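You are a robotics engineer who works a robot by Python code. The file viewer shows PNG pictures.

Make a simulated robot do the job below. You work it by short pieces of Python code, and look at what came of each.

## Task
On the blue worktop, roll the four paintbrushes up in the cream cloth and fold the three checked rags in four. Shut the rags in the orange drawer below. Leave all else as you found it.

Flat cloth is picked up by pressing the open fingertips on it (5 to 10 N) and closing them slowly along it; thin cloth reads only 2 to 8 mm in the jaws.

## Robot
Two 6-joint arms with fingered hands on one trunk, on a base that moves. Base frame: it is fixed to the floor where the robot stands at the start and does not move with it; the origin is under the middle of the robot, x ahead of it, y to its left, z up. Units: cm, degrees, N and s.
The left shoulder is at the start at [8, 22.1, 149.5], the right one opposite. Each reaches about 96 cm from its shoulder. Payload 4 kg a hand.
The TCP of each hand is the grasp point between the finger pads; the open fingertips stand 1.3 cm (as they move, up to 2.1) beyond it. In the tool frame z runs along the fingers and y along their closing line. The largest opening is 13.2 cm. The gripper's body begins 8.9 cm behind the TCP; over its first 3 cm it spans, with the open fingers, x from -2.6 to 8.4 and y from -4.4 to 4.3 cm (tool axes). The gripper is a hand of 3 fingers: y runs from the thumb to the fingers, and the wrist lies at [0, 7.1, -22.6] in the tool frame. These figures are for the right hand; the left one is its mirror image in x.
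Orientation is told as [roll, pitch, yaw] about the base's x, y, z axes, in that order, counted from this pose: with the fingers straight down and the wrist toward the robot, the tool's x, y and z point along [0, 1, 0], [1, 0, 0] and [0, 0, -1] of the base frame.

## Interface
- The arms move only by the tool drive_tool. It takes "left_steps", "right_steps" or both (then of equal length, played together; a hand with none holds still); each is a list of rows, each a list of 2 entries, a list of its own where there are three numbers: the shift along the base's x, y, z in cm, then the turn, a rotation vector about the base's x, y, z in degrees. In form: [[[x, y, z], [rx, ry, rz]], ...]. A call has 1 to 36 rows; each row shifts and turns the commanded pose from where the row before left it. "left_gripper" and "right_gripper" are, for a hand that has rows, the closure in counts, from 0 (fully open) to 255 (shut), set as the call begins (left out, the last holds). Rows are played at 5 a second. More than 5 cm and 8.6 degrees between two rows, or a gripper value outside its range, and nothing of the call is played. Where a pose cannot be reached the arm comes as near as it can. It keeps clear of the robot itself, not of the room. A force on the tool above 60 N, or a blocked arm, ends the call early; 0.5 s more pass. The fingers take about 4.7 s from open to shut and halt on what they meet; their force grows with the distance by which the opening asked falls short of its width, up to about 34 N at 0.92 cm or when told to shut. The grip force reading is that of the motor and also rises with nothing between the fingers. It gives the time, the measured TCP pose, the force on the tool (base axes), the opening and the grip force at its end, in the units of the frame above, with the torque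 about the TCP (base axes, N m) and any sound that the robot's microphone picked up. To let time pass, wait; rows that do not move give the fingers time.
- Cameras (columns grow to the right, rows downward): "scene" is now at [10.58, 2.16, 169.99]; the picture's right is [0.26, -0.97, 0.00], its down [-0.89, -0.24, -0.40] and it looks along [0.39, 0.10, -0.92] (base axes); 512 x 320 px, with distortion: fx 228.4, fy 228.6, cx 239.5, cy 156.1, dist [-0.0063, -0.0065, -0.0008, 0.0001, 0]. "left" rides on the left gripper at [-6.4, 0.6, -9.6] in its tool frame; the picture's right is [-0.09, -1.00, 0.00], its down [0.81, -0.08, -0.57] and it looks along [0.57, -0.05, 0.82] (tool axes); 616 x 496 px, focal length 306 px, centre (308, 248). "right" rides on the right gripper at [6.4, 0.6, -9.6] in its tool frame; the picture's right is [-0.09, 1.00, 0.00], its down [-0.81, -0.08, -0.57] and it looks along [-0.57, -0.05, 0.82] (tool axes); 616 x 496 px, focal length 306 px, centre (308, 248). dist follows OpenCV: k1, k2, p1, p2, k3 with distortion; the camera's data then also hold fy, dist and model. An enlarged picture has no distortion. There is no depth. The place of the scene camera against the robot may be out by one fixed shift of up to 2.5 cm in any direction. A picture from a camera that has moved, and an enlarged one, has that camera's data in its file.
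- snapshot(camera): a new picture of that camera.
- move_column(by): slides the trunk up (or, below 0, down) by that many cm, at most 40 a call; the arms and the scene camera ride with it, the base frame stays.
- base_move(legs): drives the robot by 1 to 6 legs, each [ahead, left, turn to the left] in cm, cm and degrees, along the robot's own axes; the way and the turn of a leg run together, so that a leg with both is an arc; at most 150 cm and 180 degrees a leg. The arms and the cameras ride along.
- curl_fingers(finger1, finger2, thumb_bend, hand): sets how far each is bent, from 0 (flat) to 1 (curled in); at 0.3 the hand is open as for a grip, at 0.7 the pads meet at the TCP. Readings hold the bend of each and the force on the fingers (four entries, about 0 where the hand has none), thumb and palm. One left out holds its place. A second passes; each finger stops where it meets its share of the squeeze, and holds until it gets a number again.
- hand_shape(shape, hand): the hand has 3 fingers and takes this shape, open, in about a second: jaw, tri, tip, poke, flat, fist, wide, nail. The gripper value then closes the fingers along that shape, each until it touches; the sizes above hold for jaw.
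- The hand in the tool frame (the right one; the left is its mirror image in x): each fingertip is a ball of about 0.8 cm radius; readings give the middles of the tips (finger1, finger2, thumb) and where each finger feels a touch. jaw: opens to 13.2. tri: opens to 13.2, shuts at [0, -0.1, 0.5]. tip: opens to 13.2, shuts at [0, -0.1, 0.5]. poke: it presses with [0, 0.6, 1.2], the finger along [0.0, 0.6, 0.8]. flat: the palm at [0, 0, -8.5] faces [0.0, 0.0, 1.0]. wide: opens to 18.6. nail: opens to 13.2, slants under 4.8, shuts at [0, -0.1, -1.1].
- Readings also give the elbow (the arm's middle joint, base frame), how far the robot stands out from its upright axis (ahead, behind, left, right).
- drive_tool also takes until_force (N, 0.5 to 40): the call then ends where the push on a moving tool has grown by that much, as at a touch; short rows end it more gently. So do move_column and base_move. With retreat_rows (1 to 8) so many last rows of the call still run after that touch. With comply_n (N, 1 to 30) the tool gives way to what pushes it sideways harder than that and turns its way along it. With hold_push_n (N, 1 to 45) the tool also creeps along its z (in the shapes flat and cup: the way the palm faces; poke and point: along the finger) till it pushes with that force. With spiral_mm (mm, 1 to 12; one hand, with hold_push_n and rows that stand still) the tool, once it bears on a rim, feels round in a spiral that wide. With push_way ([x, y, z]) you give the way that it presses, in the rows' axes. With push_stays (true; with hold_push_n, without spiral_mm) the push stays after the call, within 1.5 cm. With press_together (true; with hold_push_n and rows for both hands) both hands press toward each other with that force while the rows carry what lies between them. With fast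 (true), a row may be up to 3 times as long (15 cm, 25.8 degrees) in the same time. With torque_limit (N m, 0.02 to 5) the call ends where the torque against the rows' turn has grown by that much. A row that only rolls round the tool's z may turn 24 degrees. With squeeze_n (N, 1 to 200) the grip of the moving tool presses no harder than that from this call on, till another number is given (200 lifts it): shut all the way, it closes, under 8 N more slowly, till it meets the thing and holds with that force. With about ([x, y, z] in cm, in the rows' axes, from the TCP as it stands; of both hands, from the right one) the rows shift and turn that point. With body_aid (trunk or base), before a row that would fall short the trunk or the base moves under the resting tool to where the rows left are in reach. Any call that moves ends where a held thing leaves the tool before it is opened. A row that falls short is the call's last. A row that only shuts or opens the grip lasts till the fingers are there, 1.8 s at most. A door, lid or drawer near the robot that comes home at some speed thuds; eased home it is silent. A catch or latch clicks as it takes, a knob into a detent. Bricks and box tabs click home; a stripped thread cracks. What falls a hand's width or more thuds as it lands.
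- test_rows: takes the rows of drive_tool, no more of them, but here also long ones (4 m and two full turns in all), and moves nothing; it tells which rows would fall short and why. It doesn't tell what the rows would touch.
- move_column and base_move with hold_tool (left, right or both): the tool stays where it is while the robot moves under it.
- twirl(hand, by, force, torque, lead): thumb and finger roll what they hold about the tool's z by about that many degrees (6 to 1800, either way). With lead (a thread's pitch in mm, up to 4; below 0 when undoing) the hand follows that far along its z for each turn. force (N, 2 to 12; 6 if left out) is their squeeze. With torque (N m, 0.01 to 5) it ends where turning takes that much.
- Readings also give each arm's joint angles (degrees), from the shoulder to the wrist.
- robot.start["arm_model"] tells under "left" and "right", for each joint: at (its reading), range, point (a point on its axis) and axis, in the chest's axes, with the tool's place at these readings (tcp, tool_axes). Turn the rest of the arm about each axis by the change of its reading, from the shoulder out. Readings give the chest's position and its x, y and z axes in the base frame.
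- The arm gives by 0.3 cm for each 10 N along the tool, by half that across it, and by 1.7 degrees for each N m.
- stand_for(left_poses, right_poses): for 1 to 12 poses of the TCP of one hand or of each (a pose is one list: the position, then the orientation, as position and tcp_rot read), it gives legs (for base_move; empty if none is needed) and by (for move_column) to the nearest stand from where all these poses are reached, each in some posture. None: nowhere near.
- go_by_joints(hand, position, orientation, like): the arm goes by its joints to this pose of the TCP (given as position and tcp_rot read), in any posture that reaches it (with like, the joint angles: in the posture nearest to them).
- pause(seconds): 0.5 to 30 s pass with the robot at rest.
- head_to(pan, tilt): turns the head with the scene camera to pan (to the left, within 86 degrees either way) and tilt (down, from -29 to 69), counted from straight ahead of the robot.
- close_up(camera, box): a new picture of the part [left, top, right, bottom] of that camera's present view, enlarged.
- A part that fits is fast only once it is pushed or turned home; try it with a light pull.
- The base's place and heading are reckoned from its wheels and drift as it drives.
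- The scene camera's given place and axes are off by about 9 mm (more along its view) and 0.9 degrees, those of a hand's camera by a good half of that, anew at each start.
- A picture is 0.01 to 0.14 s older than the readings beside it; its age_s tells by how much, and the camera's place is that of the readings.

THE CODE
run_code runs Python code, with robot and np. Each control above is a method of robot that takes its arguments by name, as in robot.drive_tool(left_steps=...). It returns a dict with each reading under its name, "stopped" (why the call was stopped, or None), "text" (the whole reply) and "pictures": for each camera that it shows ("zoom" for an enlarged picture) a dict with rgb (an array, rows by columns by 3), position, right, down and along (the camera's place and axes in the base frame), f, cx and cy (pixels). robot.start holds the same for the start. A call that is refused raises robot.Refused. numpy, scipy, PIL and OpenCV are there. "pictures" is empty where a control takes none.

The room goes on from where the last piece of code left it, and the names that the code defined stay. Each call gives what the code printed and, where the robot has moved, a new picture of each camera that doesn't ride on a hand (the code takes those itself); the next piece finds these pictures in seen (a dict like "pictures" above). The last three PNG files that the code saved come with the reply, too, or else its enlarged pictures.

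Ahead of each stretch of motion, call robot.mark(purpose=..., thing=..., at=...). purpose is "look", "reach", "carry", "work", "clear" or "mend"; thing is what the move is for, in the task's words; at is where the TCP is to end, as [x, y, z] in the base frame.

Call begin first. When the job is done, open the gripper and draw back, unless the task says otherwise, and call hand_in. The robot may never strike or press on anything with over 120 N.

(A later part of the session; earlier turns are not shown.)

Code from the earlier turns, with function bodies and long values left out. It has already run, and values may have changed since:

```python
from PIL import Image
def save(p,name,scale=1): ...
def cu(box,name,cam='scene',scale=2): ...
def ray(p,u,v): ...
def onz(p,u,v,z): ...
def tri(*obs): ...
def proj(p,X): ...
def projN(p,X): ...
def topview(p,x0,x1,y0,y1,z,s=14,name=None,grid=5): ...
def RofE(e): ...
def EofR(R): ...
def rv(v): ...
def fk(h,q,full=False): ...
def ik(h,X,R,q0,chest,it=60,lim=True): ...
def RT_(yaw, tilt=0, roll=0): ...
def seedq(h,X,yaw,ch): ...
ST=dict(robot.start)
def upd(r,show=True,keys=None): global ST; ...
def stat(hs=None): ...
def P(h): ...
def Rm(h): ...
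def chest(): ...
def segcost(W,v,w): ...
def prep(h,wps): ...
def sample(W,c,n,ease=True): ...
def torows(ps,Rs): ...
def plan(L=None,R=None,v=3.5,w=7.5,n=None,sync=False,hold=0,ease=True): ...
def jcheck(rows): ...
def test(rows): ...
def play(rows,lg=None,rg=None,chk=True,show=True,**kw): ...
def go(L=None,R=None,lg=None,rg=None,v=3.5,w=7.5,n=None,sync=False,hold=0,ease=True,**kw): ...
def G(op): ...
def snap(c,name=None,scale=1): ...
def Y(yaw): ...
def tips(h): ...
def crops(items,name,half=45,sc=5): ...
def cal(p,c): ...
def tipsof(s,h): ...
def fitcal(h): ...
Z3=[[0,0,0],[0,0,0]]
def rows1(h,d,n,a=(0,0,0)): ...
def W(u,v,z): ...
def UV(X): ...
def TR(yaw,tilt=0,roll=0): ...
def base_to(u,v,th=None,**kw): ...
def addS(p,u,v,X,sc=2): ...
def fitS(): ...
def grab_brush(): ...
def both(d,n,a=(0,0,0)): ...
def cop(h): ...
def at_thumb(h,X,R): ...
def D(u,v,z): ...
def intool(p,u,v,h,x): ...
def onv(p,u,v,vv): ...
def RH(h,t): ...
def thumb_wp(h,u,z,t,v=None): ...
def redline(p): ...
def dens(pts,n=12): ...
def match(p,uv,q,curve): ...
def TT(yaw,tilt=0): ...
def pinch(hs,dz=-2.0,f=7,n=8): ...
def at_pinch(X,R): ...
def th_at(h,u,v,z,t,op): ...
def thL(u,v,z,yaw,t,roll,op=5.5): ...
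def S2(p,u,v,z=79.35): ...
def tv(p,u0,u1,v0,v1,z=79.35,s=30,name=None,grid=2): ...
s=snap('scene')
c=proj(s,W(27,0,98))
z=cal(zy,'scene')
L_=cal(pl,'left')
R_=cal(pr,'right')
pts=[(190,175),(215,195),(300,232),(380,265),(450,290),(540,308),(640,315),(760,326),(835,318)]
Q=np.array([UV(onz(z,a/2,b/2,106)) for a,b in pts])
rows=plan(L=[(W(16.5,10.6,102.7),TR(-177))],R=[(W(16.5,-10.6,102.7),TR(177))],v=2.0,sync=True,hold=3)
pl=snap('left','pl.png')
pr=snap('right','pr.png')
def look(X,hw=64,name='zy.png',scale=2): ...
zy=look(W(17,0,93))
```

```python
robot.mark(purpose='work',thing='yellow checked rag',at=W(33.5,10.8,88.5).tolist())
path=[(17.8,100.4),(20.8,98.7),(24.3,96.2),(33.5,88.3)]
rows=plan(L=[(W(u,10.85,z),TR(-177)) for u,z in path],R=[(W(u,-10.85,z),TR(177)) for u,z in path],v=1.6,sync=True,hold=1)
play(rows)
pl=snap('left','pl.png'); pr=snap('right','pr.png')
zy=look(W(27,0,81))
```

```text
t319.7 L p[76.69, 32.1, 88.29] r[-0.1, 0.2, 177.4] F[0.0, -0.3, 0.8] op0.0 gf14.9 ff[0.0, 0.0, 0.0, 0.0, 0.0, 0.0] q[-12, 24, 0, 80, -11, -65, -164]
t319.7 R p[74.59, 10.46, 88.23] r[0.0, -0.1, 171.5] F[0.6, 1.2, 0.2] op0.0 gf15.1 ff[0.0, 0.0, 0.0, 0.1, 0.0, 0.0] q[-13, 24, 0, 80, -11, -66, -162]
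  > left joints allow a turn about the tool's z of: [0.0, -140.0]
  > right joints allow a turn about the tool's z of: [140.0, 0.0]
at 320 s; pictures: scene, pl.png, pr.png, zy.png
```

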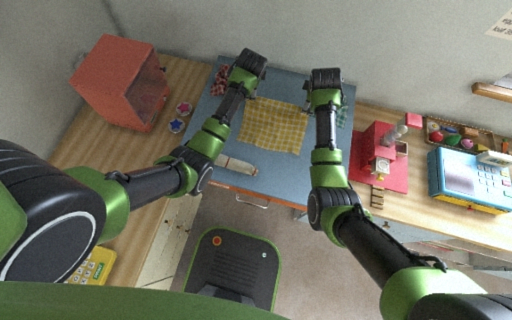

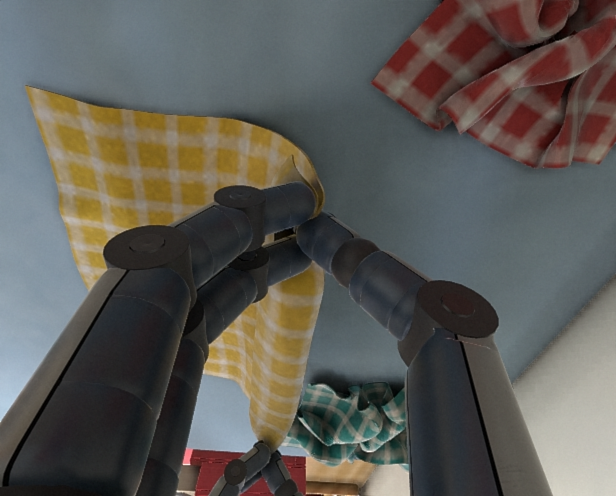

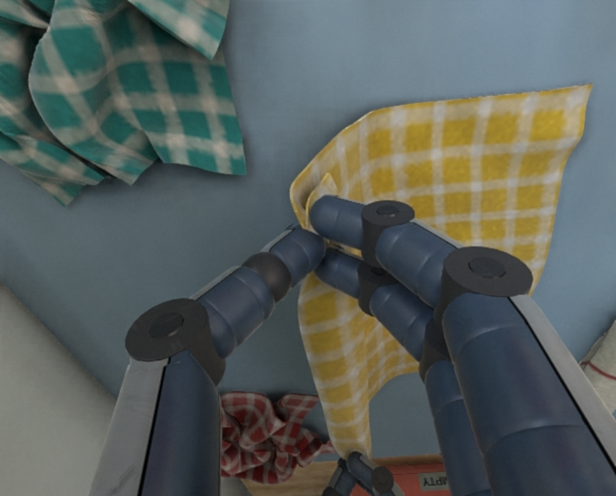

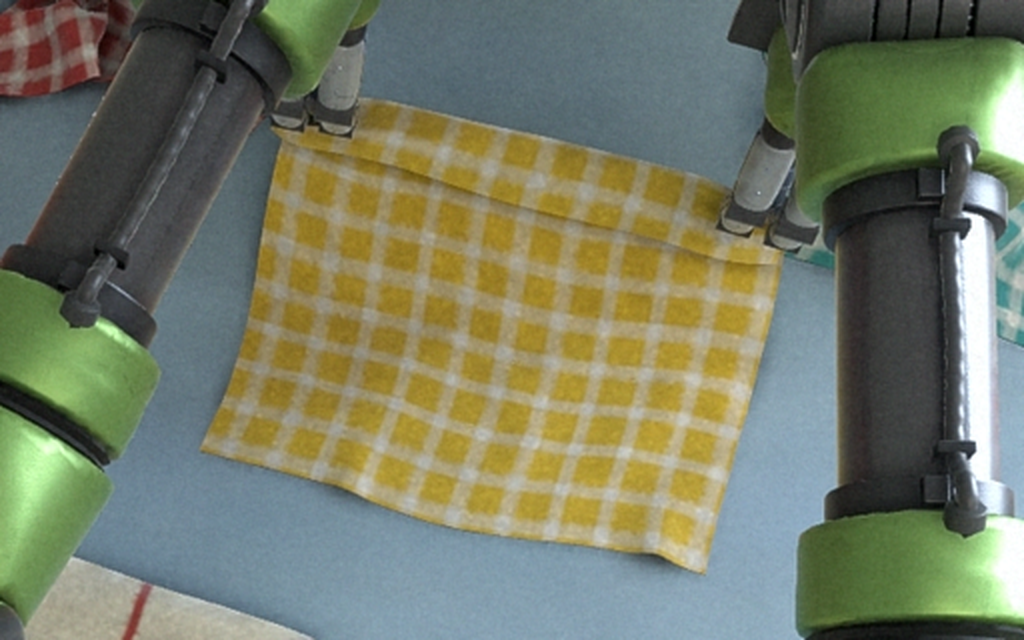

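```python
z=cal(zy,'scene'); L_=cal(pl,'left'); R_=cal(pr,'right')
for nm,o in dict(BL=((L_,26,86),(z,202/2,451/2)),BR=((R_,592,85),(z,704/2,573/2)),TL=((L_,293,155),(z,272/2,127/2)),TR=((R_,329,174),(z,780/2,265/2))).items():
    X,e=tri(*o); print(nm,UV(X),np.round(e,2), UV(onz(*o[0],79.35)), UV(onz(*o[1],79.35)))
tv(z,14,40,-16,16,s=30,name='t.png')
print(UV(P('left')),UV(P('right')))
```

```text
BL [17.95 12.33 79.22] [0.06 0.06] [18.04 12.41 79.35] [17.91 12.25 79.35]
BR [ 18.47 -13.1   79.21] [0.13 0.13] [ 18.62 -13.01  79.35] [ 18.35 -13.19  79.35]
TL [32.9  13.06 86.12] [0.09 0.09] [32.82 10.86 79.35] [37.99 14.03 79.35]
TR [ 32.91 -12.79  85.29] [0.21 0.21] [ 32.93 -10.17  79.35] [ 37.09 -14.06  79.35]
[33.47 10.85 88.29] [ 33.48 -10.89  88.23]
at 320 s; pictures: t.png
```

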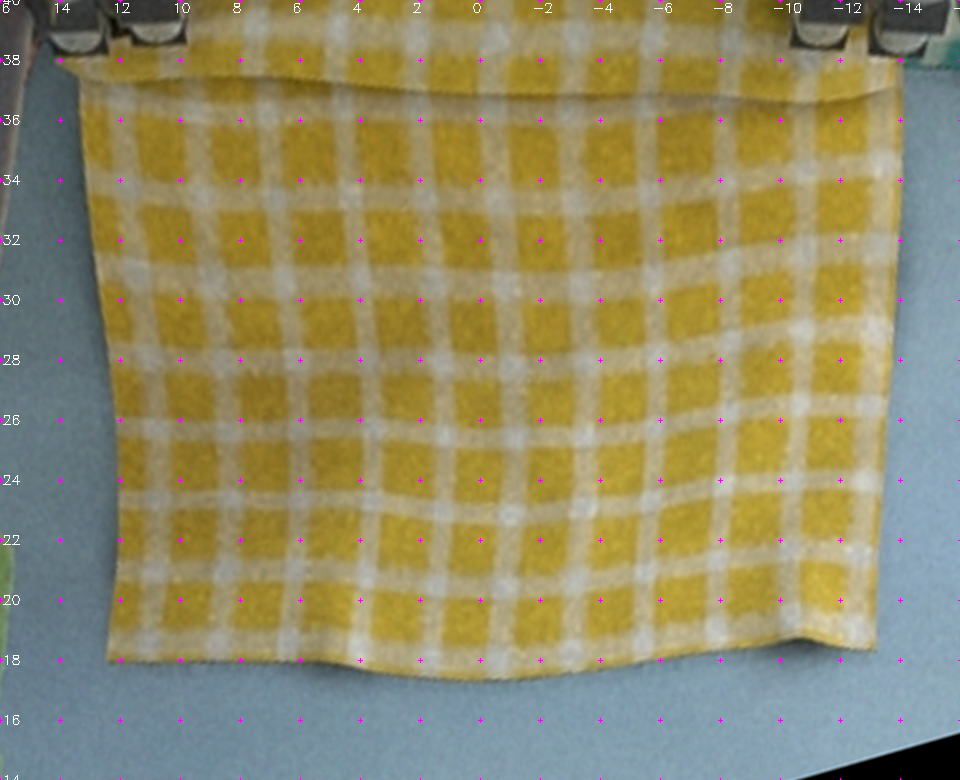

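```python
robot.mark(purpose='work',thing='yellow checked rag',at=W(20.4,10.2,83.8).tolist())
path=[(29.5,88.0),(25,86.4),(22,84.8),(20.2,83.8)]
rows=plan(L=[(W(u,v,z),TR(-177)) for (u,z),v in zip(path,[10.5,10.3,10.2,10.15])],R=[(W(u+.4,v,z),TR(178)) for (u,z),v in zip(path,[-11,-11.05,-11.1,-11.1])],v=1.6,sync=True,hold=1)
play(rows)
pl=snap('left','pl.png'); pr=snap('right','pr.png')
zy=look(W(24,0,81),hw=48)
```

```text
t323.3 L p[63.42, 32.68, 83.81] r[0.1, -0.1, 177.3] F[0.7, 0.1, 0.5] op0.0 gf14.7 ff[0.0, 0.0, 0.0, 0.1, 0.0, 0.0] q[-17, 4, 0, 100, -13, -66, -159]
t323.3 R p[61.84, 11.48, 83.85] r[-0.1, 0.0, 172.4] F[1.0, 0.3, 0.2] op0.0 gf14.7 ff[0.1, 0.1, 0.0, 0.0, 0.0, 0.0] q[-17, 4, 0, 100, -13, -66, -160]
  > left joints allow a turn about the tool's z of: [10.0, -90.0]
  > right joints allow a turn about the tool's z of: [90.0, -10.0]
at 324 s; pictures: scene, pl.png, pr.png, zy.png
```

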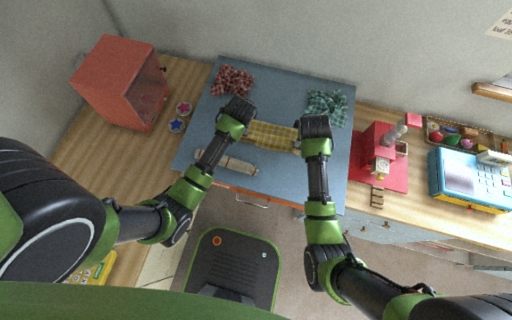

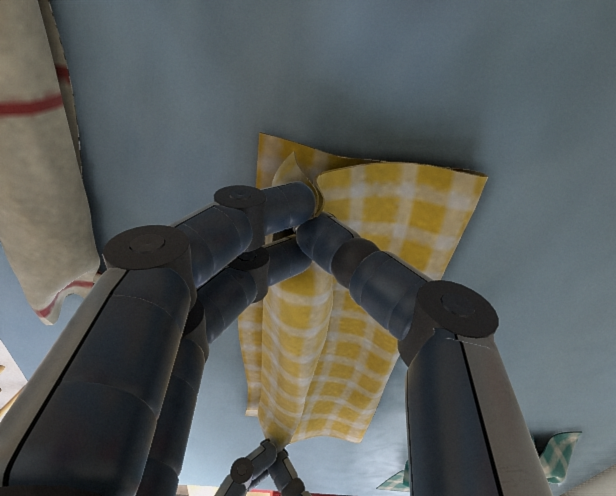

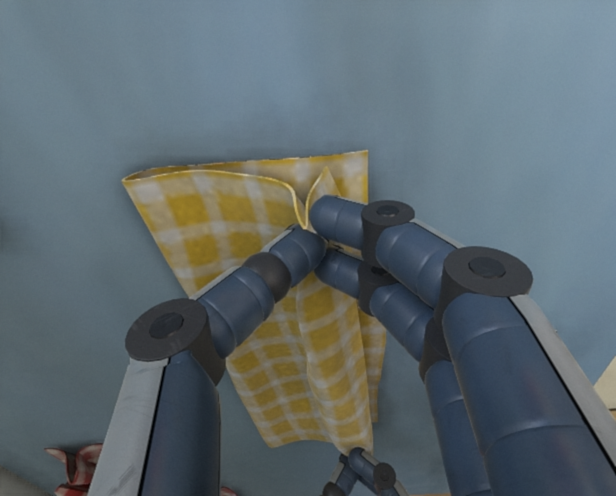

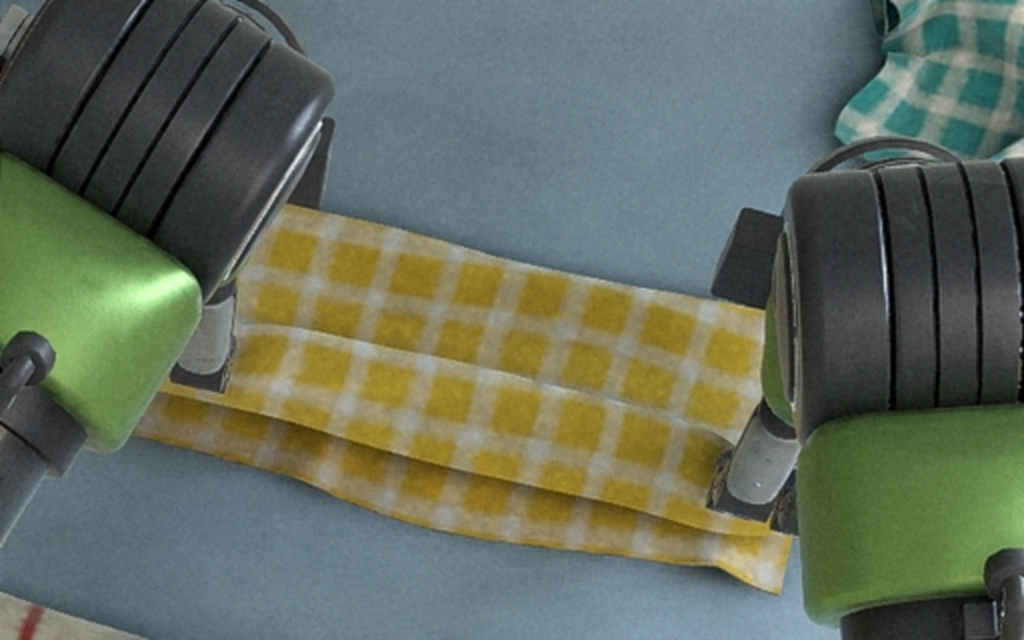

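```python
z=cal(zy,'scene'); L_=cal(pl,'left'); R_=cal(pr,'right')
print('BL',UV(onz(L_,259,132,79.35)),'foldL',UV(onz(L_,488,177,79.6)),UV(onz(L_,488,177,80.2)))
print('BR',UV(onz(R_,367,150,79.35)),'foldR',UV(onz(R_,122,180,79.6)),UV(onz(R_,122,180,80.2)))
print(UV(tri((L_,488,177),(R_,268,447))[0]),UV(tri((R_,122,180),(L_,360,443))[0]))
tv(z,14,36,-16,16,s=30,name='t.png');
```

```text
BL [17.94 12.45 79.35] foldL [28.77 12.12 79.6 ] [28.38 12.3  80.2 ]
BR [ 18.41 -13.11  79.35] foldR [ 29.8 -13.3  79.6] [ 29.39 -13.5   80.2 ]
[28.08 12.49 80.85] [ 29.01 -13.68  80.7 ]
at 324 s; pictures: t.png
```

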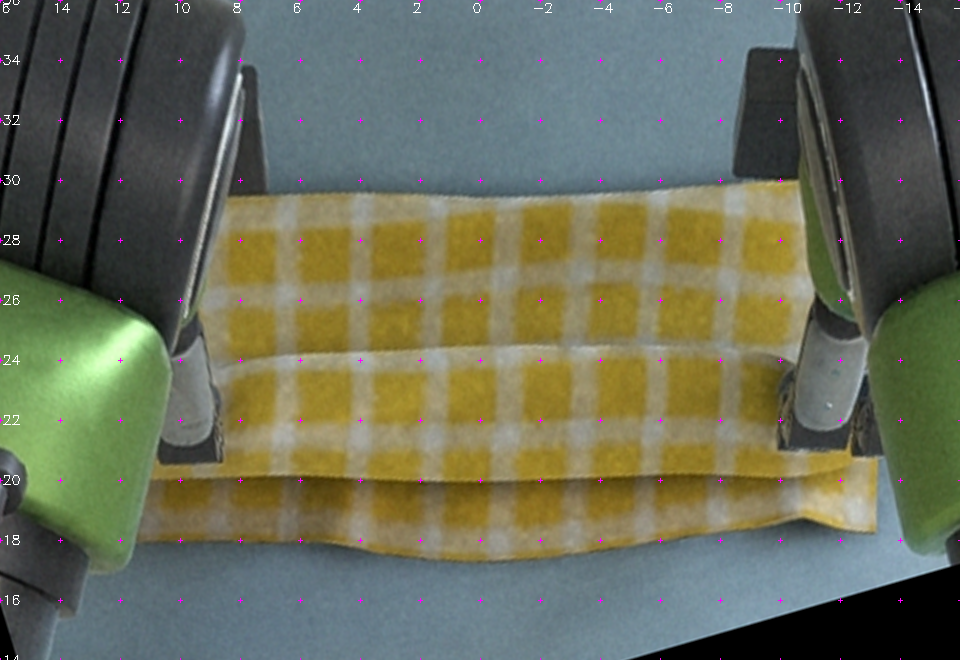

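```python
robot.mark(purpose='work',thing='yellow checked rag',at=W(22.1,10.2,80.7).tolist())
path=[(20.5,82.7),(21.9,81.4)]
rows=plan(L=[(W(u,10.2,z),TR(-178)) for u,z in path],R=[(W(u+.4,-11.1,z),TR(179)) for u,z in path],v=.8,sync=True,ease=False)
play(rows,show=False)
play(both(D(.25,0,-1.2),4),until_force=3,chk=False)
pl=snap('left','pl.png'); pr=snap('right','pr.png')
print(UV(P('left')),UV(P('right')))
```

```text
> left joints allow a turn about the tool's z of: [10.0, -100.0]
  > right joints allow a turn about the tool's z of: [100.0, -10.0]
t326.4 L p[65.31, 32.53, 80.86] r[0.0, 0.3, 176.8] F[-0.1, 0.6, 2.0] op0.0 gf15.7 ff[0.0, 0.1, 0.1, 0.1, 0.0, 0.0] q[-16, 6, 0, 93, -14, -60, -159]
t326.4 R p[63.59, 11.34, 80.81] r[0.1, 0.3, 173.4] F[0.8, 0.2, 1.8] op0.0 gf14.9 ff[0.0, 0.1, 0.0, 0.0, 0.0, 0.1] q[-16, 6, 0, 92, -13, -60, -160]
STOPPED: stopped in row 4 (right hand): the force on the tool changed by as much as was asked; the commanded pose now lies on the row's line, as far along as the tool got
  > left joints allow a turn about the tool's z of: [10.0, -100.0]
  > right joints allow a turn about the tool's z of: [100.0, -10.0]
  > stopped in row 4 (right hand): the force on the tool changed by as much as was asked; the commanded pose now lies on the row's line, as far along as the tool got
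[22.11 10.18 80.86] [ 22.44 -11.08  80.81]
at 326 s; pictures: scene, pl.png, pr.png
```

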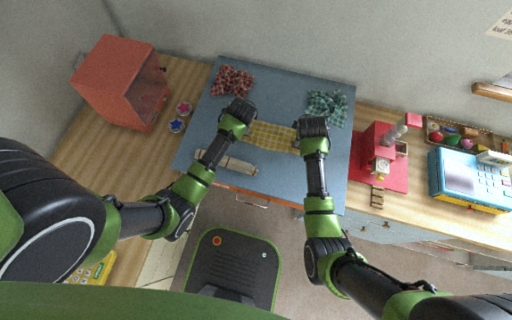

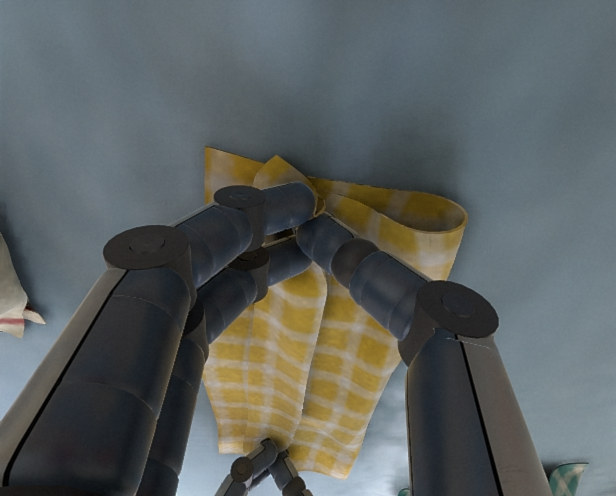

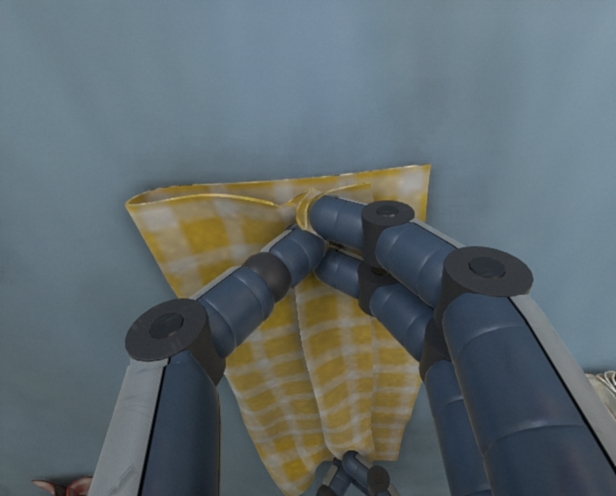

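```python
def spread(hs,dirs,amt=1.3,op=2.8,dz=-0.04):
    rows={h:[[[0,0,dz],[0,0,0]]]+rows1(h,np.array(d)*amt,5)[h]+[Z3]*2 for h,d in zip(hs,dirs)}
    return play(rows,**{h[0]+'g':G(op) for h in hs},chk=False)
spread(['left','right'],[D(-1,0,0),D(-.8,0,0)])
pl=snap('left','pl.png'); pr=snap('right','pr.png')
```

```text
t328.9 L p[63.89, 32.69, 80.75] r[0.0, 0.3, 176.8] F[0.6, 0.1, 0.7] op2.91 gf0.0 ff[0.0, 0.1, 0.1, 0.0, 0.0, 0.0] q[-17, 4, 0, 95, -14, -61, -159]
t328.9 R p[62.53, 11.41, 80.69] r[0.1, 0.3, 173.4] F[1.6, 0.3, 0.4] op3.0 gf0.0 ff[0.0, 0.1, 0.1, 0.1, 0.0, 0.0] q[-16, 5, 0, 94, -13, -60, -160]
  > left joints allow a turn about the tool's z of: [10.0, -100.0]
  > right joints allow a turn about the tool's z of: [100.0, -10.0]
at 329 s; pictures: scene, pl.png, pr.png
```

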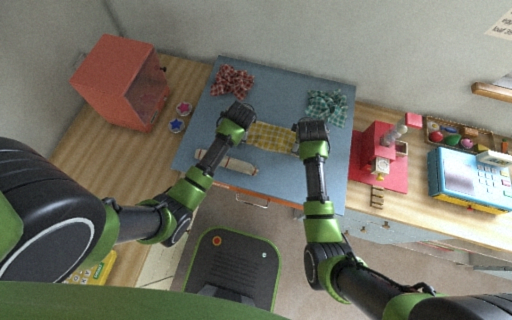

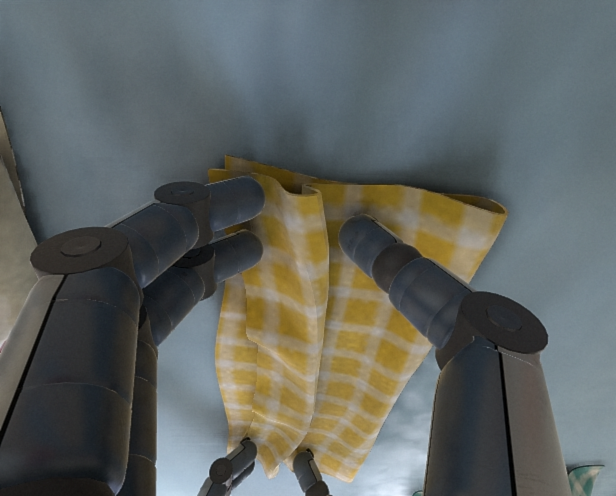

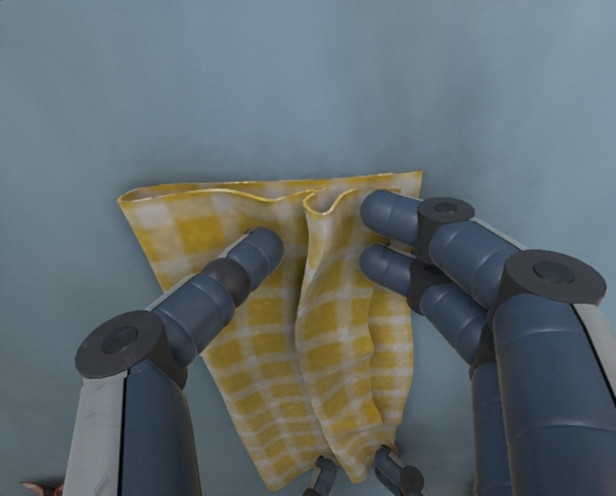

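```python
zy=look(W(24,0,81),hw=48)
z=cal(zy,'scene'); L_=cal(pl,'left'); R_=cal(pr,'right')
tv(z,14,36,-16,16,s=30,name='t.png');
a=cu([280,150,440,278],'a.png',cam='right',scale=1); b=cu([190,130,350,258],'b.png',cam='left',scale=1)
Image.fromarray(np.hstack([b['rgb'],a['rgb']])).save('ab.png')
import os; os.remove('a.png'); os.remove('b.png')
print([UV(t) for t in tips('left')],[UV(t) for t in tips('right')])
```

```text
[array([18.46, 11.32, 80.22]), array([18.49,  8.85, 80.24]), array([23.06, 10.36, 80.34])] [array([ 19.08, -12.25,  80.16]), array([19.24, -9.81, 80.17]), array([ 23.7 , -11.18,  80.3 ])]
at 329 s; pictures: zy.png, t.png, ab.png
```

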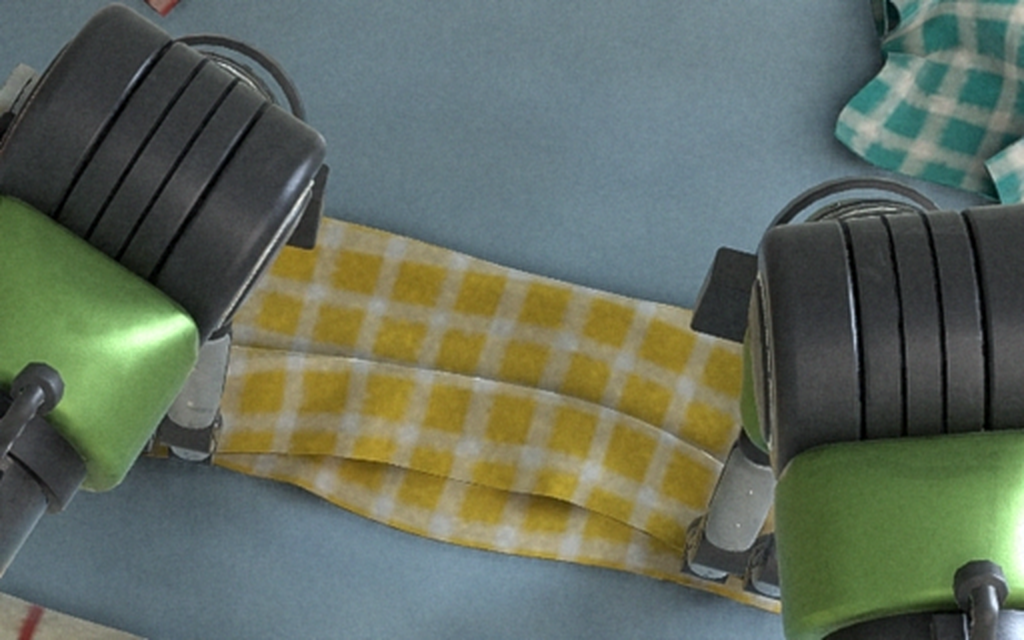

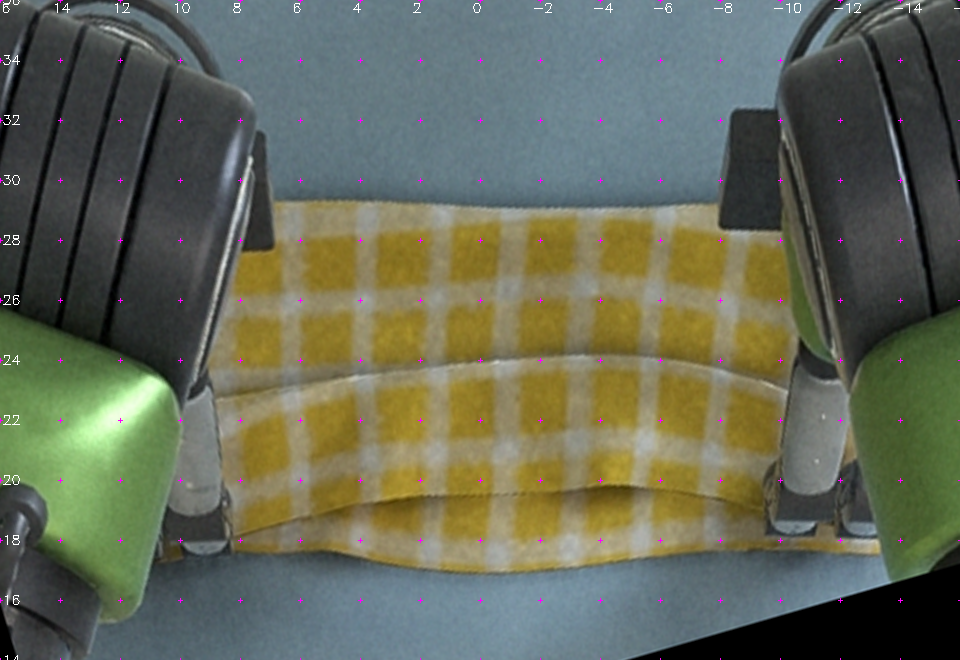

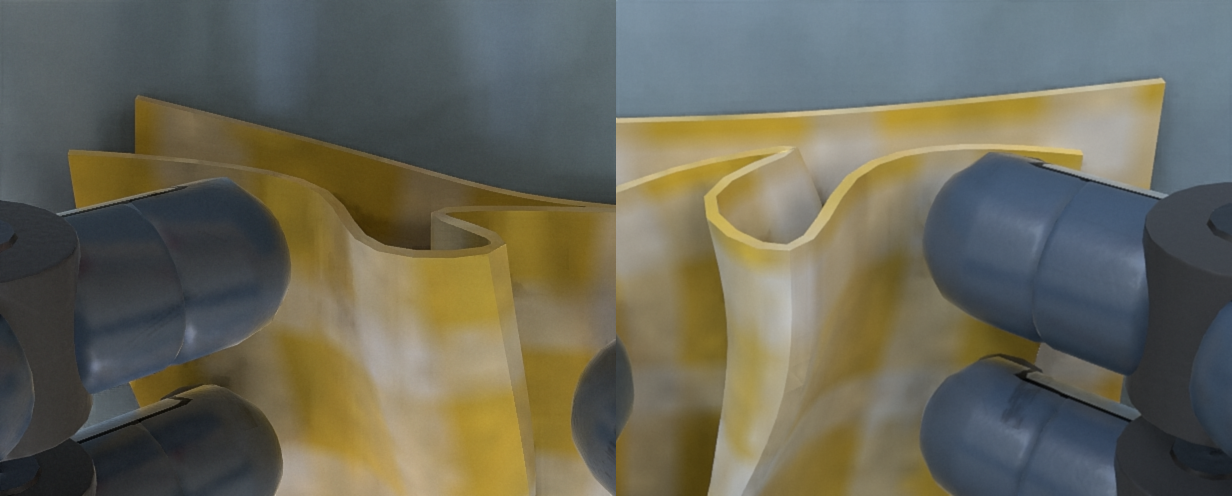

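```python
robot.mark(purpose='work',thing='yellow checked rag',at=W(21.7,10.2,80.6).tolist())
play(both([0,0,0],4),hold_push_n=4.5,chk=False)
print(cop('left'),cop('right'))
rows={'left':rows1('left',D(.95,0,0),5)['left']+[Z3]*2,'right':rows1('right',D(.4,0,0),5)['right']+[Z3]*2}
play(rows,lg=G(4.8),rg=G(5.0),hold_push_n=4.5,chk=False)
pl=snap('left','pl.png'); pr=snap('right','pr.png')
zy=look(W(24,0,81),hw=48)
```

```text
t330.3 L p[63.91, 32.68, 80.61] r[0.0, 0.2, 176.8] F[0.3, 0.6, 3.8] op2.86 gf0.0 ff[0.0, 0.1, 0.0, 0.1, 0.0, 0.0] q[-17, 4, 0, 94, -14, -60, -159]
t330.3 R p[62.44, 11.39, 80.47] r[0.1, 0.2, 173.4] F[0.5, 0.9, 2.6] op2.44 gf2.1 ff[0.0, 0.0, 0.0, 0.1, 0.1, 0.1] q[-16, 5, 0, 94, -13, -60, -160]
  > left joints allow a turn about the tool's z of: [10.0, -100.0]
  > right joints allow a turn about the tool's z of: [100.0, -10.0]
(array([0.24, 0.63, 3.8 ]), array([-6.32, -1.35])) (array([0.41, 0.94, 2.6 ]), array([-10.36,  -3.39]))
t332.4 L p[64.95, 32.55, 80.62] r[0.0, 0.3, 176.8] F[1.6, 0.4, 5.5] op4.91 gf0.1 ff[0.1, 0.0, 0.0, 0.0, 0.1, 0.1] q[-16, 6, 0, 93, -14, -60, -159]
t332.4 R p[62.88, 11.35, 80.49] r[0.1, 0.2, 173.4] F[0.4, -0.2, 2.9] op3.21 gf2.0 ff[0.1, 0.0, 0.0, 0.0, 0.1, 0.1] q[-16, 5, 0, 93, -13, -60, -160]
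  > left joints allow a turn about the tool's z of: [10.0, -100.0]
  > right joints allow a turn about the tool's z of: [100.0, -10.0]
at 333 s; pictures: scene, pl.png, pr.png, zy.png
```

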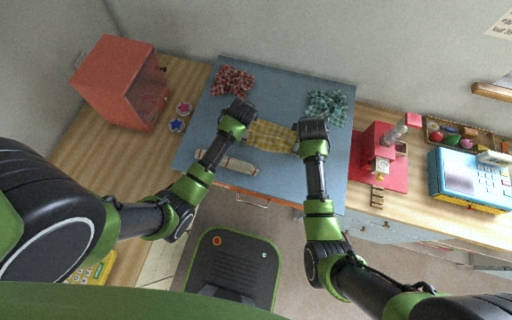

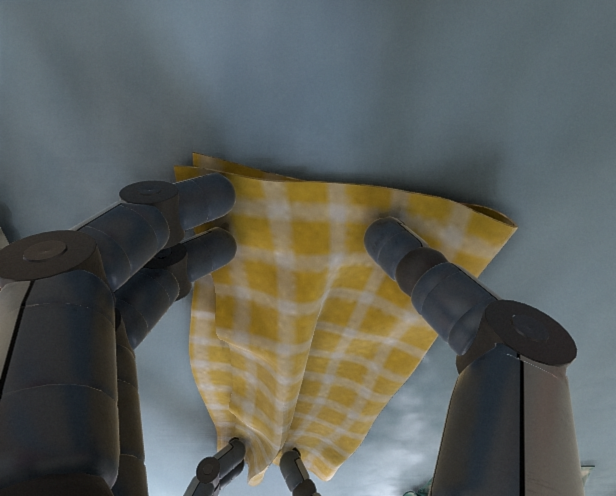

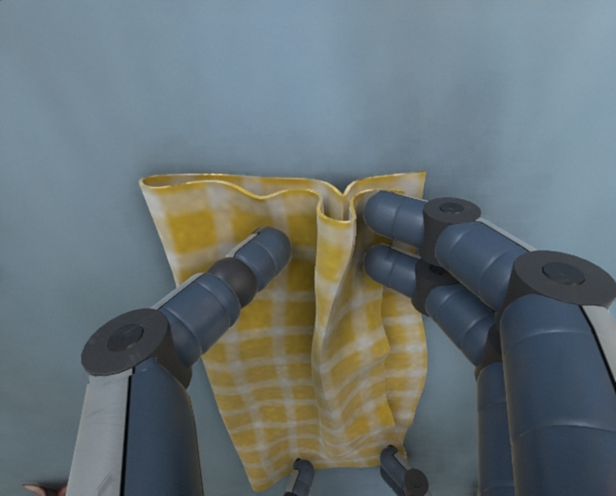

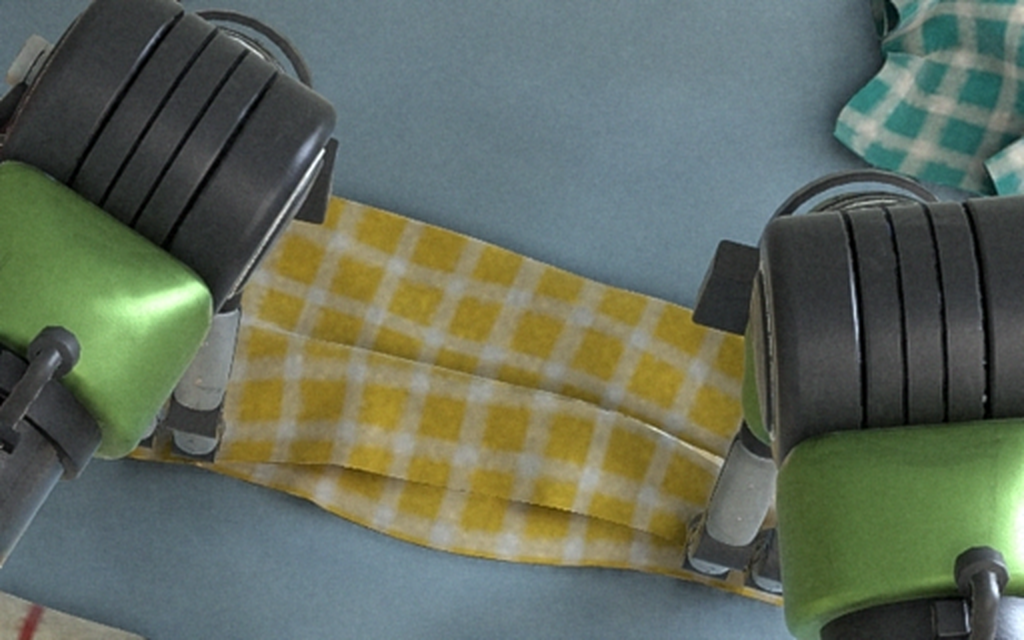

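```python
print(ST['right_fingertips'],ST['right_bend'],ST['left_fingertips'])
print([UV(t) for t in tips('right')])
r=robot.pause(seconds=0.5); upd(r); print(r['text'])
```

```text
[[1.09, 2.3, 0.44], [-1.17, 2.34, 0.37], [0.03, -1.92, 0.25]] [0.61, 0.61, 0.62] [[-1.19, 3.29, 0.49], [1.28, 3.31, 0.46], [-0.03, -3.31, 0.42]]
[array([ 19.42, -12.18,  80.04]), array([19.42, -9.92, 80.11]), array([ 23.66, -11.2 ,  80.25])]
t333.1 L p[64.96, 32.54, 80.62] r[0.0, 0.3, 176.8] F[1.5, 0.3, 5.4] op5.05 gf0.1 ff[0.0, 0.1, 0.0, 0.0, 0.0, 0.1] q[-16, 6, 0, 93, -14, -60, -159]
t333.1 R p[62.91, 11.35, 80.56] r[0.0, 0.3, 173.4] F[0.8, -0.3, 4.2] op2.93 gf0.8 ff[0.1, 0.0, 0.0, 0.0, 0.0, 0.1] q[-16, 5, 0, 93, -13, -60, -160]
t: 333.1
left_position: [64.96, 32.54, 80.62]
left_tcp_rot: [0.0, 0.3, 176.8]
left_force: [1.5, 0.3, 5.4]
left_mean force: [1.69, 0.3, 6.24]
left_wrist_torque: [-0.06, 0.19, 0.0]
left_opening: 5.05
left_gripper_force: 0.1
left_shape: jaw
left_bend: [0.54, 0.54, 0.55]
left_finger forces: [0.0, 0.1, 0.0, 0.0, 0.0, 0.1]
left_fingertips: [[-1.19, 3.4, 0.39], [1.25, 3.38, 0.51], [-0.03, -3.31, 0.42]]
left_joint angles: [-16.3, 5.6, 0.0, 92.7, -13.6, -60.1, -159.0]
left_elbow: [25.6, 45.5, 102.1]
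right_position: [62.91, 11.35, 80.56]
right_tcp_rot: [0.0, 0.3, 173.4]
right_force: [0.8, -0.3, 4.2]
right_mean force: [0.41, -0.05, 3.56]
right_wrist_torque: [0.04, 0.23, -0.01]
right_opening: 2.93
right_gripper_force: 0.8
right_shape: jaw
right_bend: [0.61, 0.61, 0.62]
right_finger forces: [0.1, 0.0, 0.0, 0.0, 0.0, 0.1]
right_fingertips: [[1.14, 2.42, 0.52], [-1.19, 2.41, 0.51], [0.03, -2.15, 0.43]]
right_joint angles: [-16.2, 5.3, 0.0, 92.9, -13.1, -59.9, -159.8]
right_elbow: [21.9, 5.6, 102.0]
trunk travel left (down, up): [-64.3, 19.7]
robot x, y, heading: [8.84, 26.89, -5.2]
stands out: [62.0, 29.0, 31.0, 31.0]
chest position: [8.98, 26.95, 139.0]
chest axes: [[0.9959, -0.0901, -0.0015], [0.0901, 0.9959, 0.0], [0.0015, -0.0002, 1.0]]
head pan, tilt: [15.0, 66.3]
at 333 s; pictures: scene
```

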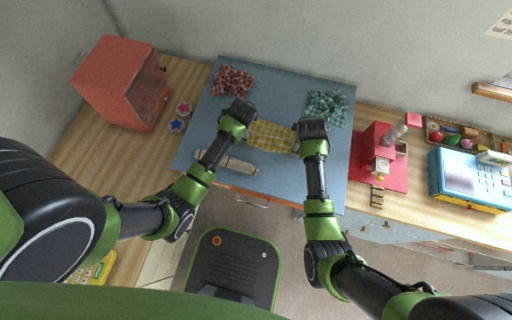

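```python
robot.mark(purpose='mend',thing='yellow checked rag',at=W(22.1,-11.1,80.6).tolist())
rows={'right':[[[0,0,.06],[0,0,0]]]+rows1('right',D(.5,0,0),5)['right']+[Z3]*2}
play(rows,rg=G(5.4),chk=False)
pr=snap('right','pr.png')
```

```text
t335.8 R p[63.28, 11.27, 80.56] r[0.1, 0.1, 173.4] F[-0.5, 0.7, 4.8] op3.77 gf0.8 ff[0.0, 0.0, 0.0, 0.1, 0.0, 0.1] q[-16, 6, 0, 92, -13, -60, -160]
  > right joints allow a turn about the tool's z of: [110.0, -10.0]
at 336 s; pictures: scene, pr.png
```

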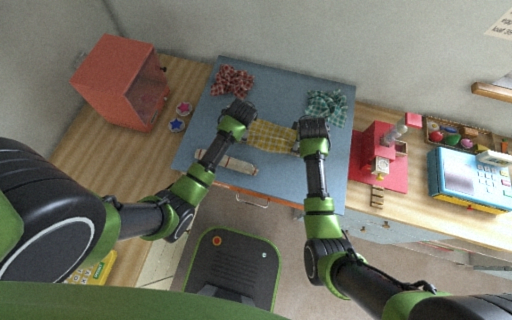

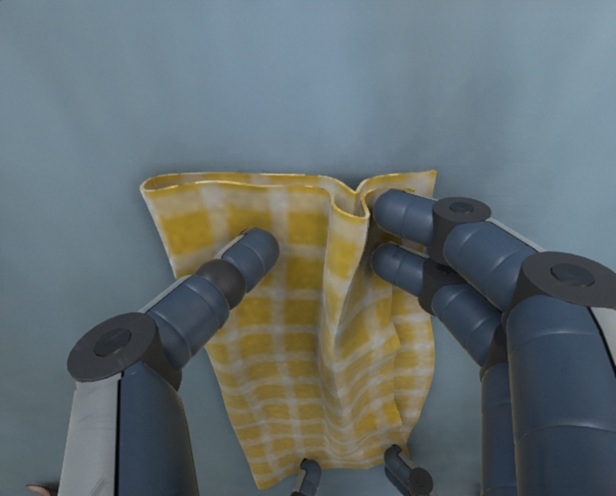

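```python
R_=cal(pr,'right'); print(UV(onz(R_,436,170,79.35)),UV(onz(R_,140,185,79.9)),[UV(t) for t in tips('right')])
ax=D(0,1,0)
play({'right':[[[0,0,.03],(ax*1.0).tolist()],[[0,0,.03],(ax*.8).tolist()],Z3]},chk=False)
print([UV(t) for t in tips('right')],ST['right_wrist_torque'])
rows={'right':rows1('right',D(.3,0,0),5)['right']+[Z3]*2}
play(rows,rg=G(6.4),chk=False)
print([UV(t) for t in tips('right')],ST['right_wrist_torque'])
pr=snap('right','pr.png')
```

```text
[ 17.99 -13.36  79.35] [ 28.33 -14.22  79.9 ] [array([ 19.4 , -12.31,  80.  ]), array([19.5 , -9.85, 80.04]), array([ 24.61, -11.27,  80.23])]
t336.9 R p[63.41, 11.3, 80.61] r[0.0, -1.5, 173.4] F[0.5, 0.0, 2.0] op3.6 gf0.8 ff[0.0, 0.0, 0.0, 0.0, 0.0, 0.0] q[-16, 7, 0, 91, -12, -62, -161]
  > right joints allow a turn about the tool's z of: [100.0, 0.0]
[array([ 19.51, -12.26,  80.12]), array([19.64, -9.87, 80.12]), array([ 24.9 , -11.18,  80.06])] [-0.03, 0.07, -0.04]
t339.0 R p[63.65, 11.29, 80.58] r[0.0, -1.5, 173.5] F[0.9, -0.5, 2.2] op4.72 gf1.2 ff[0.1, 0.0, 0.0, 0.0, 0.0, 0.1] q[-16, 8, 0, 91, -12, -61, -161]
  > right joints allow a turn about the tool's z of: [100.0, 0.0]
[array([ 19.27, -12.3 ,  80.13]), array([19.49, -9.85, 80.13]), array([ 25.67, -11.18,  80.15])] [0.1, 0.05, -0.01]
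at 339 s; pictures: scene, pr.png
```

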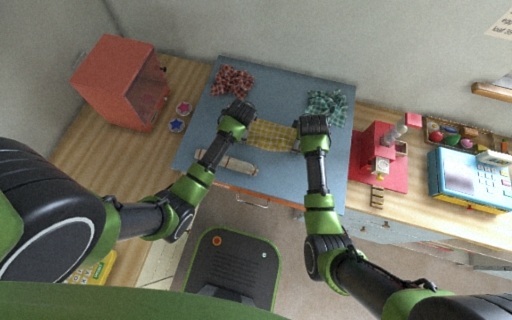

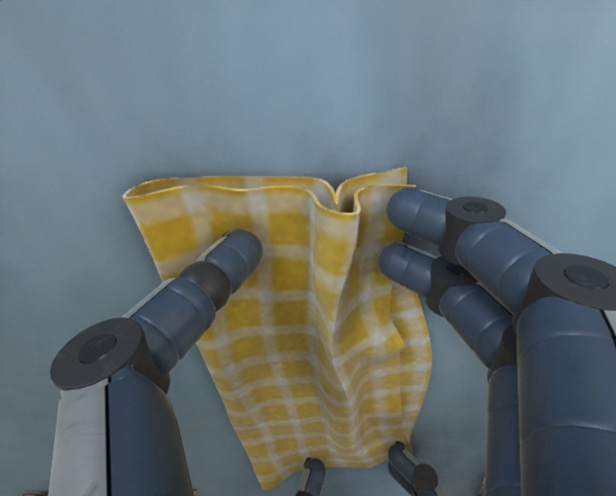

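```python
robot.mark(purpose='reach',thing='yellow checked rag',at=W(23.8,9.5,85).tolist())
pL=UV(P('left')); pR=UV(P('right'))
rows=plan(L=[(W(pL[0],pL[1],83.3),TR(-176)),(W(23.8,9.6,85.5),TR(-90))],R=[(W(pR[0],pR[1],83.5),TR(179)),(W(27,-23,89),TR(165))],sync=True,hold=1)
jcheck(rows)
r1={h:x[:4] for h,x in rows.items()}; r2={h:x[4:] for h,x in rows.items()}
print(np.round([x[0] for x in rows['left']],2).tolist())
play(rows)
pl=snap('left','pl.png')
zy=look(W(24,0,81),hw=48)
a=tv(cal(pl,'left'),14,34,-4,16,s=30); b=tv(cal(zy,'scene'),14,34,-16,16,s=30)
Image.fromarray(np.hstack([a,b])).save('t.png')
```

```text
jc left 16 min [ -22.    6.    0.   75.  -41. -110. -159.] max [-16.  24.   0.  96. -13. -62. -80.] minabsJ6 62.0 err 0.0
  jc right 16 min [ -16.    7.    0.   93.  -14.  -73. -163.] max [  -2.   13.    0.  100.  -12.  -63. -159.] minabsJ6 63.0 err 0.0
[[0.0, 0.0, 1.46], [0.0, -0.0, 1.36], [0.02, -0.01, 0.39], [0.05, -0.02, 0.34], [0.08, -0.03, 0.29], [0.1, -0.04, 0.25], [0.13, -0.05, 0.21], [0.15, -0.06, 0.17], [0.18, -0.07, 0.13], [0.2, -0.08, 0.1], [0.23, -0.08, 0.07], [0.25, -0.09, 0.05], [0.27, -0.1, 0.03], [0.25, -0.1, 0.01], [0.13, -0.05, 0.0], [0.0, 0.0, 0.0]]
t342.8 L p[66.91, 31.78, 85.23] r[-0.3, -0.1, -95.7] F[-0.1, 0.4, 0.5] op4.75 gf0.1 ff[0.0, 0.0, 0.0, 0.0, 0.0, 0.0] q[-21, 24, 0, 76, -40, -110, -80]
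t342.8 R p[66.98, -1.03, 88.94] r[0.3, 0.0, 159.4] F[0.7, 0.4, 0.3] op6.36 gf0.1 ff[0.0, 0.0, 0.1, 0.0, 0.0, 0.1] q[-2, 13, 0, 98, -12, -72, -163]
  > left joints allow a turn about the tool's z of: [90.0, -10.0]
  > right joints allow a turn about the tool's z of: [90.0, 0.0]
at 343 s; pictures: scene, pl.png, zy.png, t.png
```

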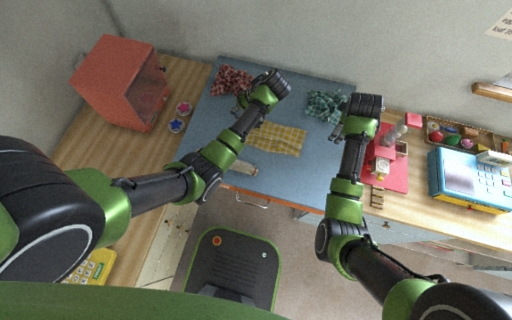

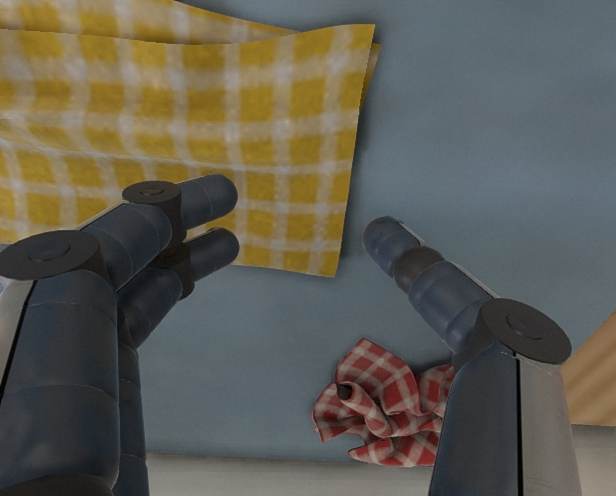

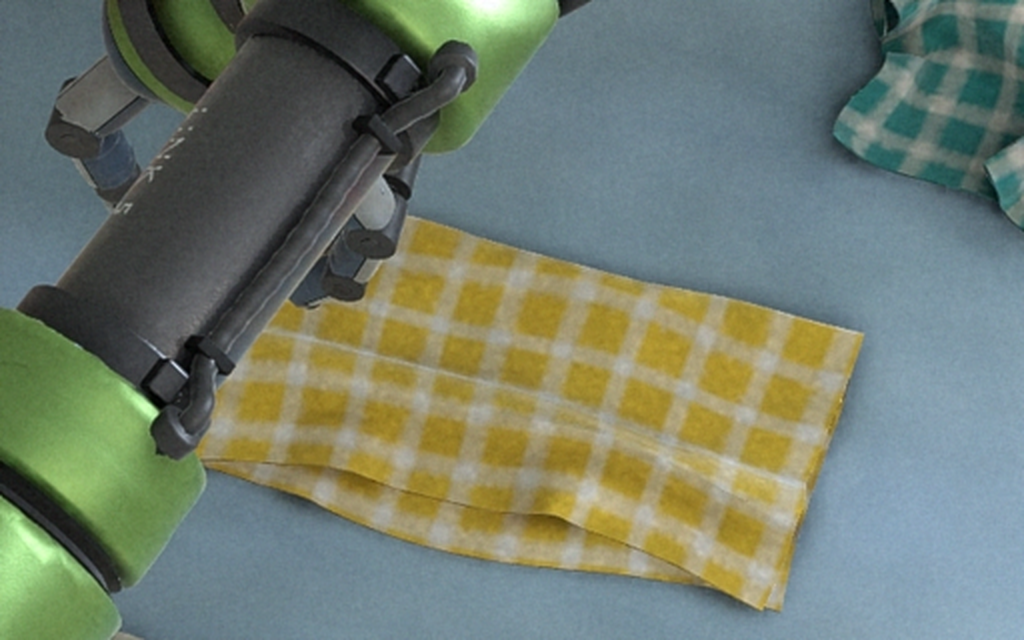

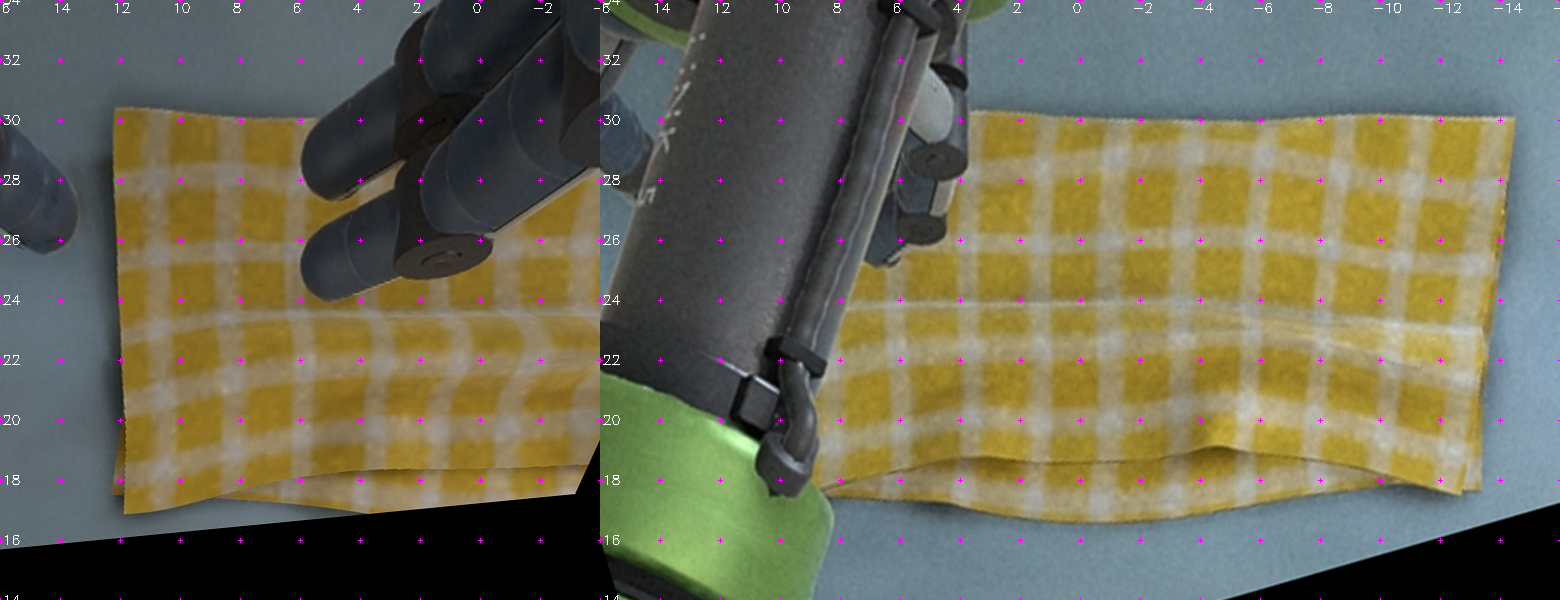

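```python
def TT(yaw,t=1.0): return TR(yaw)@rv([-t,0,0])
for X,y in [((28,25,102.5),-165),((28,25,102.5),-168),((11.4,21,88),-165),((22,24,80.8),-165),((25,15,100),-150)]:
    q,e=ik('left',W(*X),TT(y),ST['left_joint angles'],chest(),lim=False); print(X,y,q.round(0),round(e,2))
robot.mark(purpose='reach',thing='yellow checked rag',at=W(23.5,8.95,80.7).tolist())
go(L=[(W(23.5,8.95,81.5),TT(-90))],lg=G(3.2),hold=1)
print([UV(t) for t in tips('left')])
r=pinch(['left'],dz=-1.5)
pl=snap('left','pl.png')
```

```text
(28, 25, 102.5) -165 [   2.   24.    0.  106.   -8.  -91. -170.] 0.0
(28, 25, 102.5) -168 [   3.   24.    0.  106.   -6.  -91. -173.] 0.0
(11.4, 21, 88) -165 [  -4.   -9.    0.  121.  -12.  -75. -162.] 0.0
(22, 24, 80.8) -165 [   1.    5.    0.   94.  -10.  -61. -165.] 0.0
(25, 15, 100) -150 [ -12.   20.    0.  107.  -25.  -95. -148.] 0.0
t344.5 L p[66.61, 31.3, 81.49] r[-0.1, -1.1, -95.7] F[0.5, 0.0, 0.8] op3.16 gf0.0 ff[0.0, 0.0, 0.0, 0.1, 0.0, 0.2] q[-21, 23, 0, 71, -38, -106, -76]
  > left joints allow a turn about the tool's z of: [90.0, -20.0]
[array([22.27,  6.65, 81.06]), array([24.74,  6.64, 81.06]), array([23.52, 11.59, 80.99])]
STOPPED: stopped in row 4 (left hand): the force on the tool changed by as much as was asked; the commanded pose now lies on the row's line, as far along as the tool got
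  > left joints allow a turn about the tool's z of: [90.0, -20.0]
  > stopped in row 4 (left hand): the force on the tool changed by as much as was asked; the commanded pose now lies on the row's line, as far along as the tool got
  > left joints allow a turn about the tool's z of: [90.0, -20.0]
cop [(array([0.34, 0.64, 6.5 ]), array([-1.09,  0.86]))]
t350.3 L p[66.67, 31.29, 80.62] r[0.1, -1.0, -95.7] F[0.0, 0.9, 8.2] op0.0 gf6.7 ff[0.0, 0.0, 0.0, 0.0, 0.1, 0.1] q[-21, 23, 0, 69, -37, -104, -75]
  > left joints allow a turn about the tool's z of: [90.0, -20.0]
at 350 s; pictures: scene, pl.png
```

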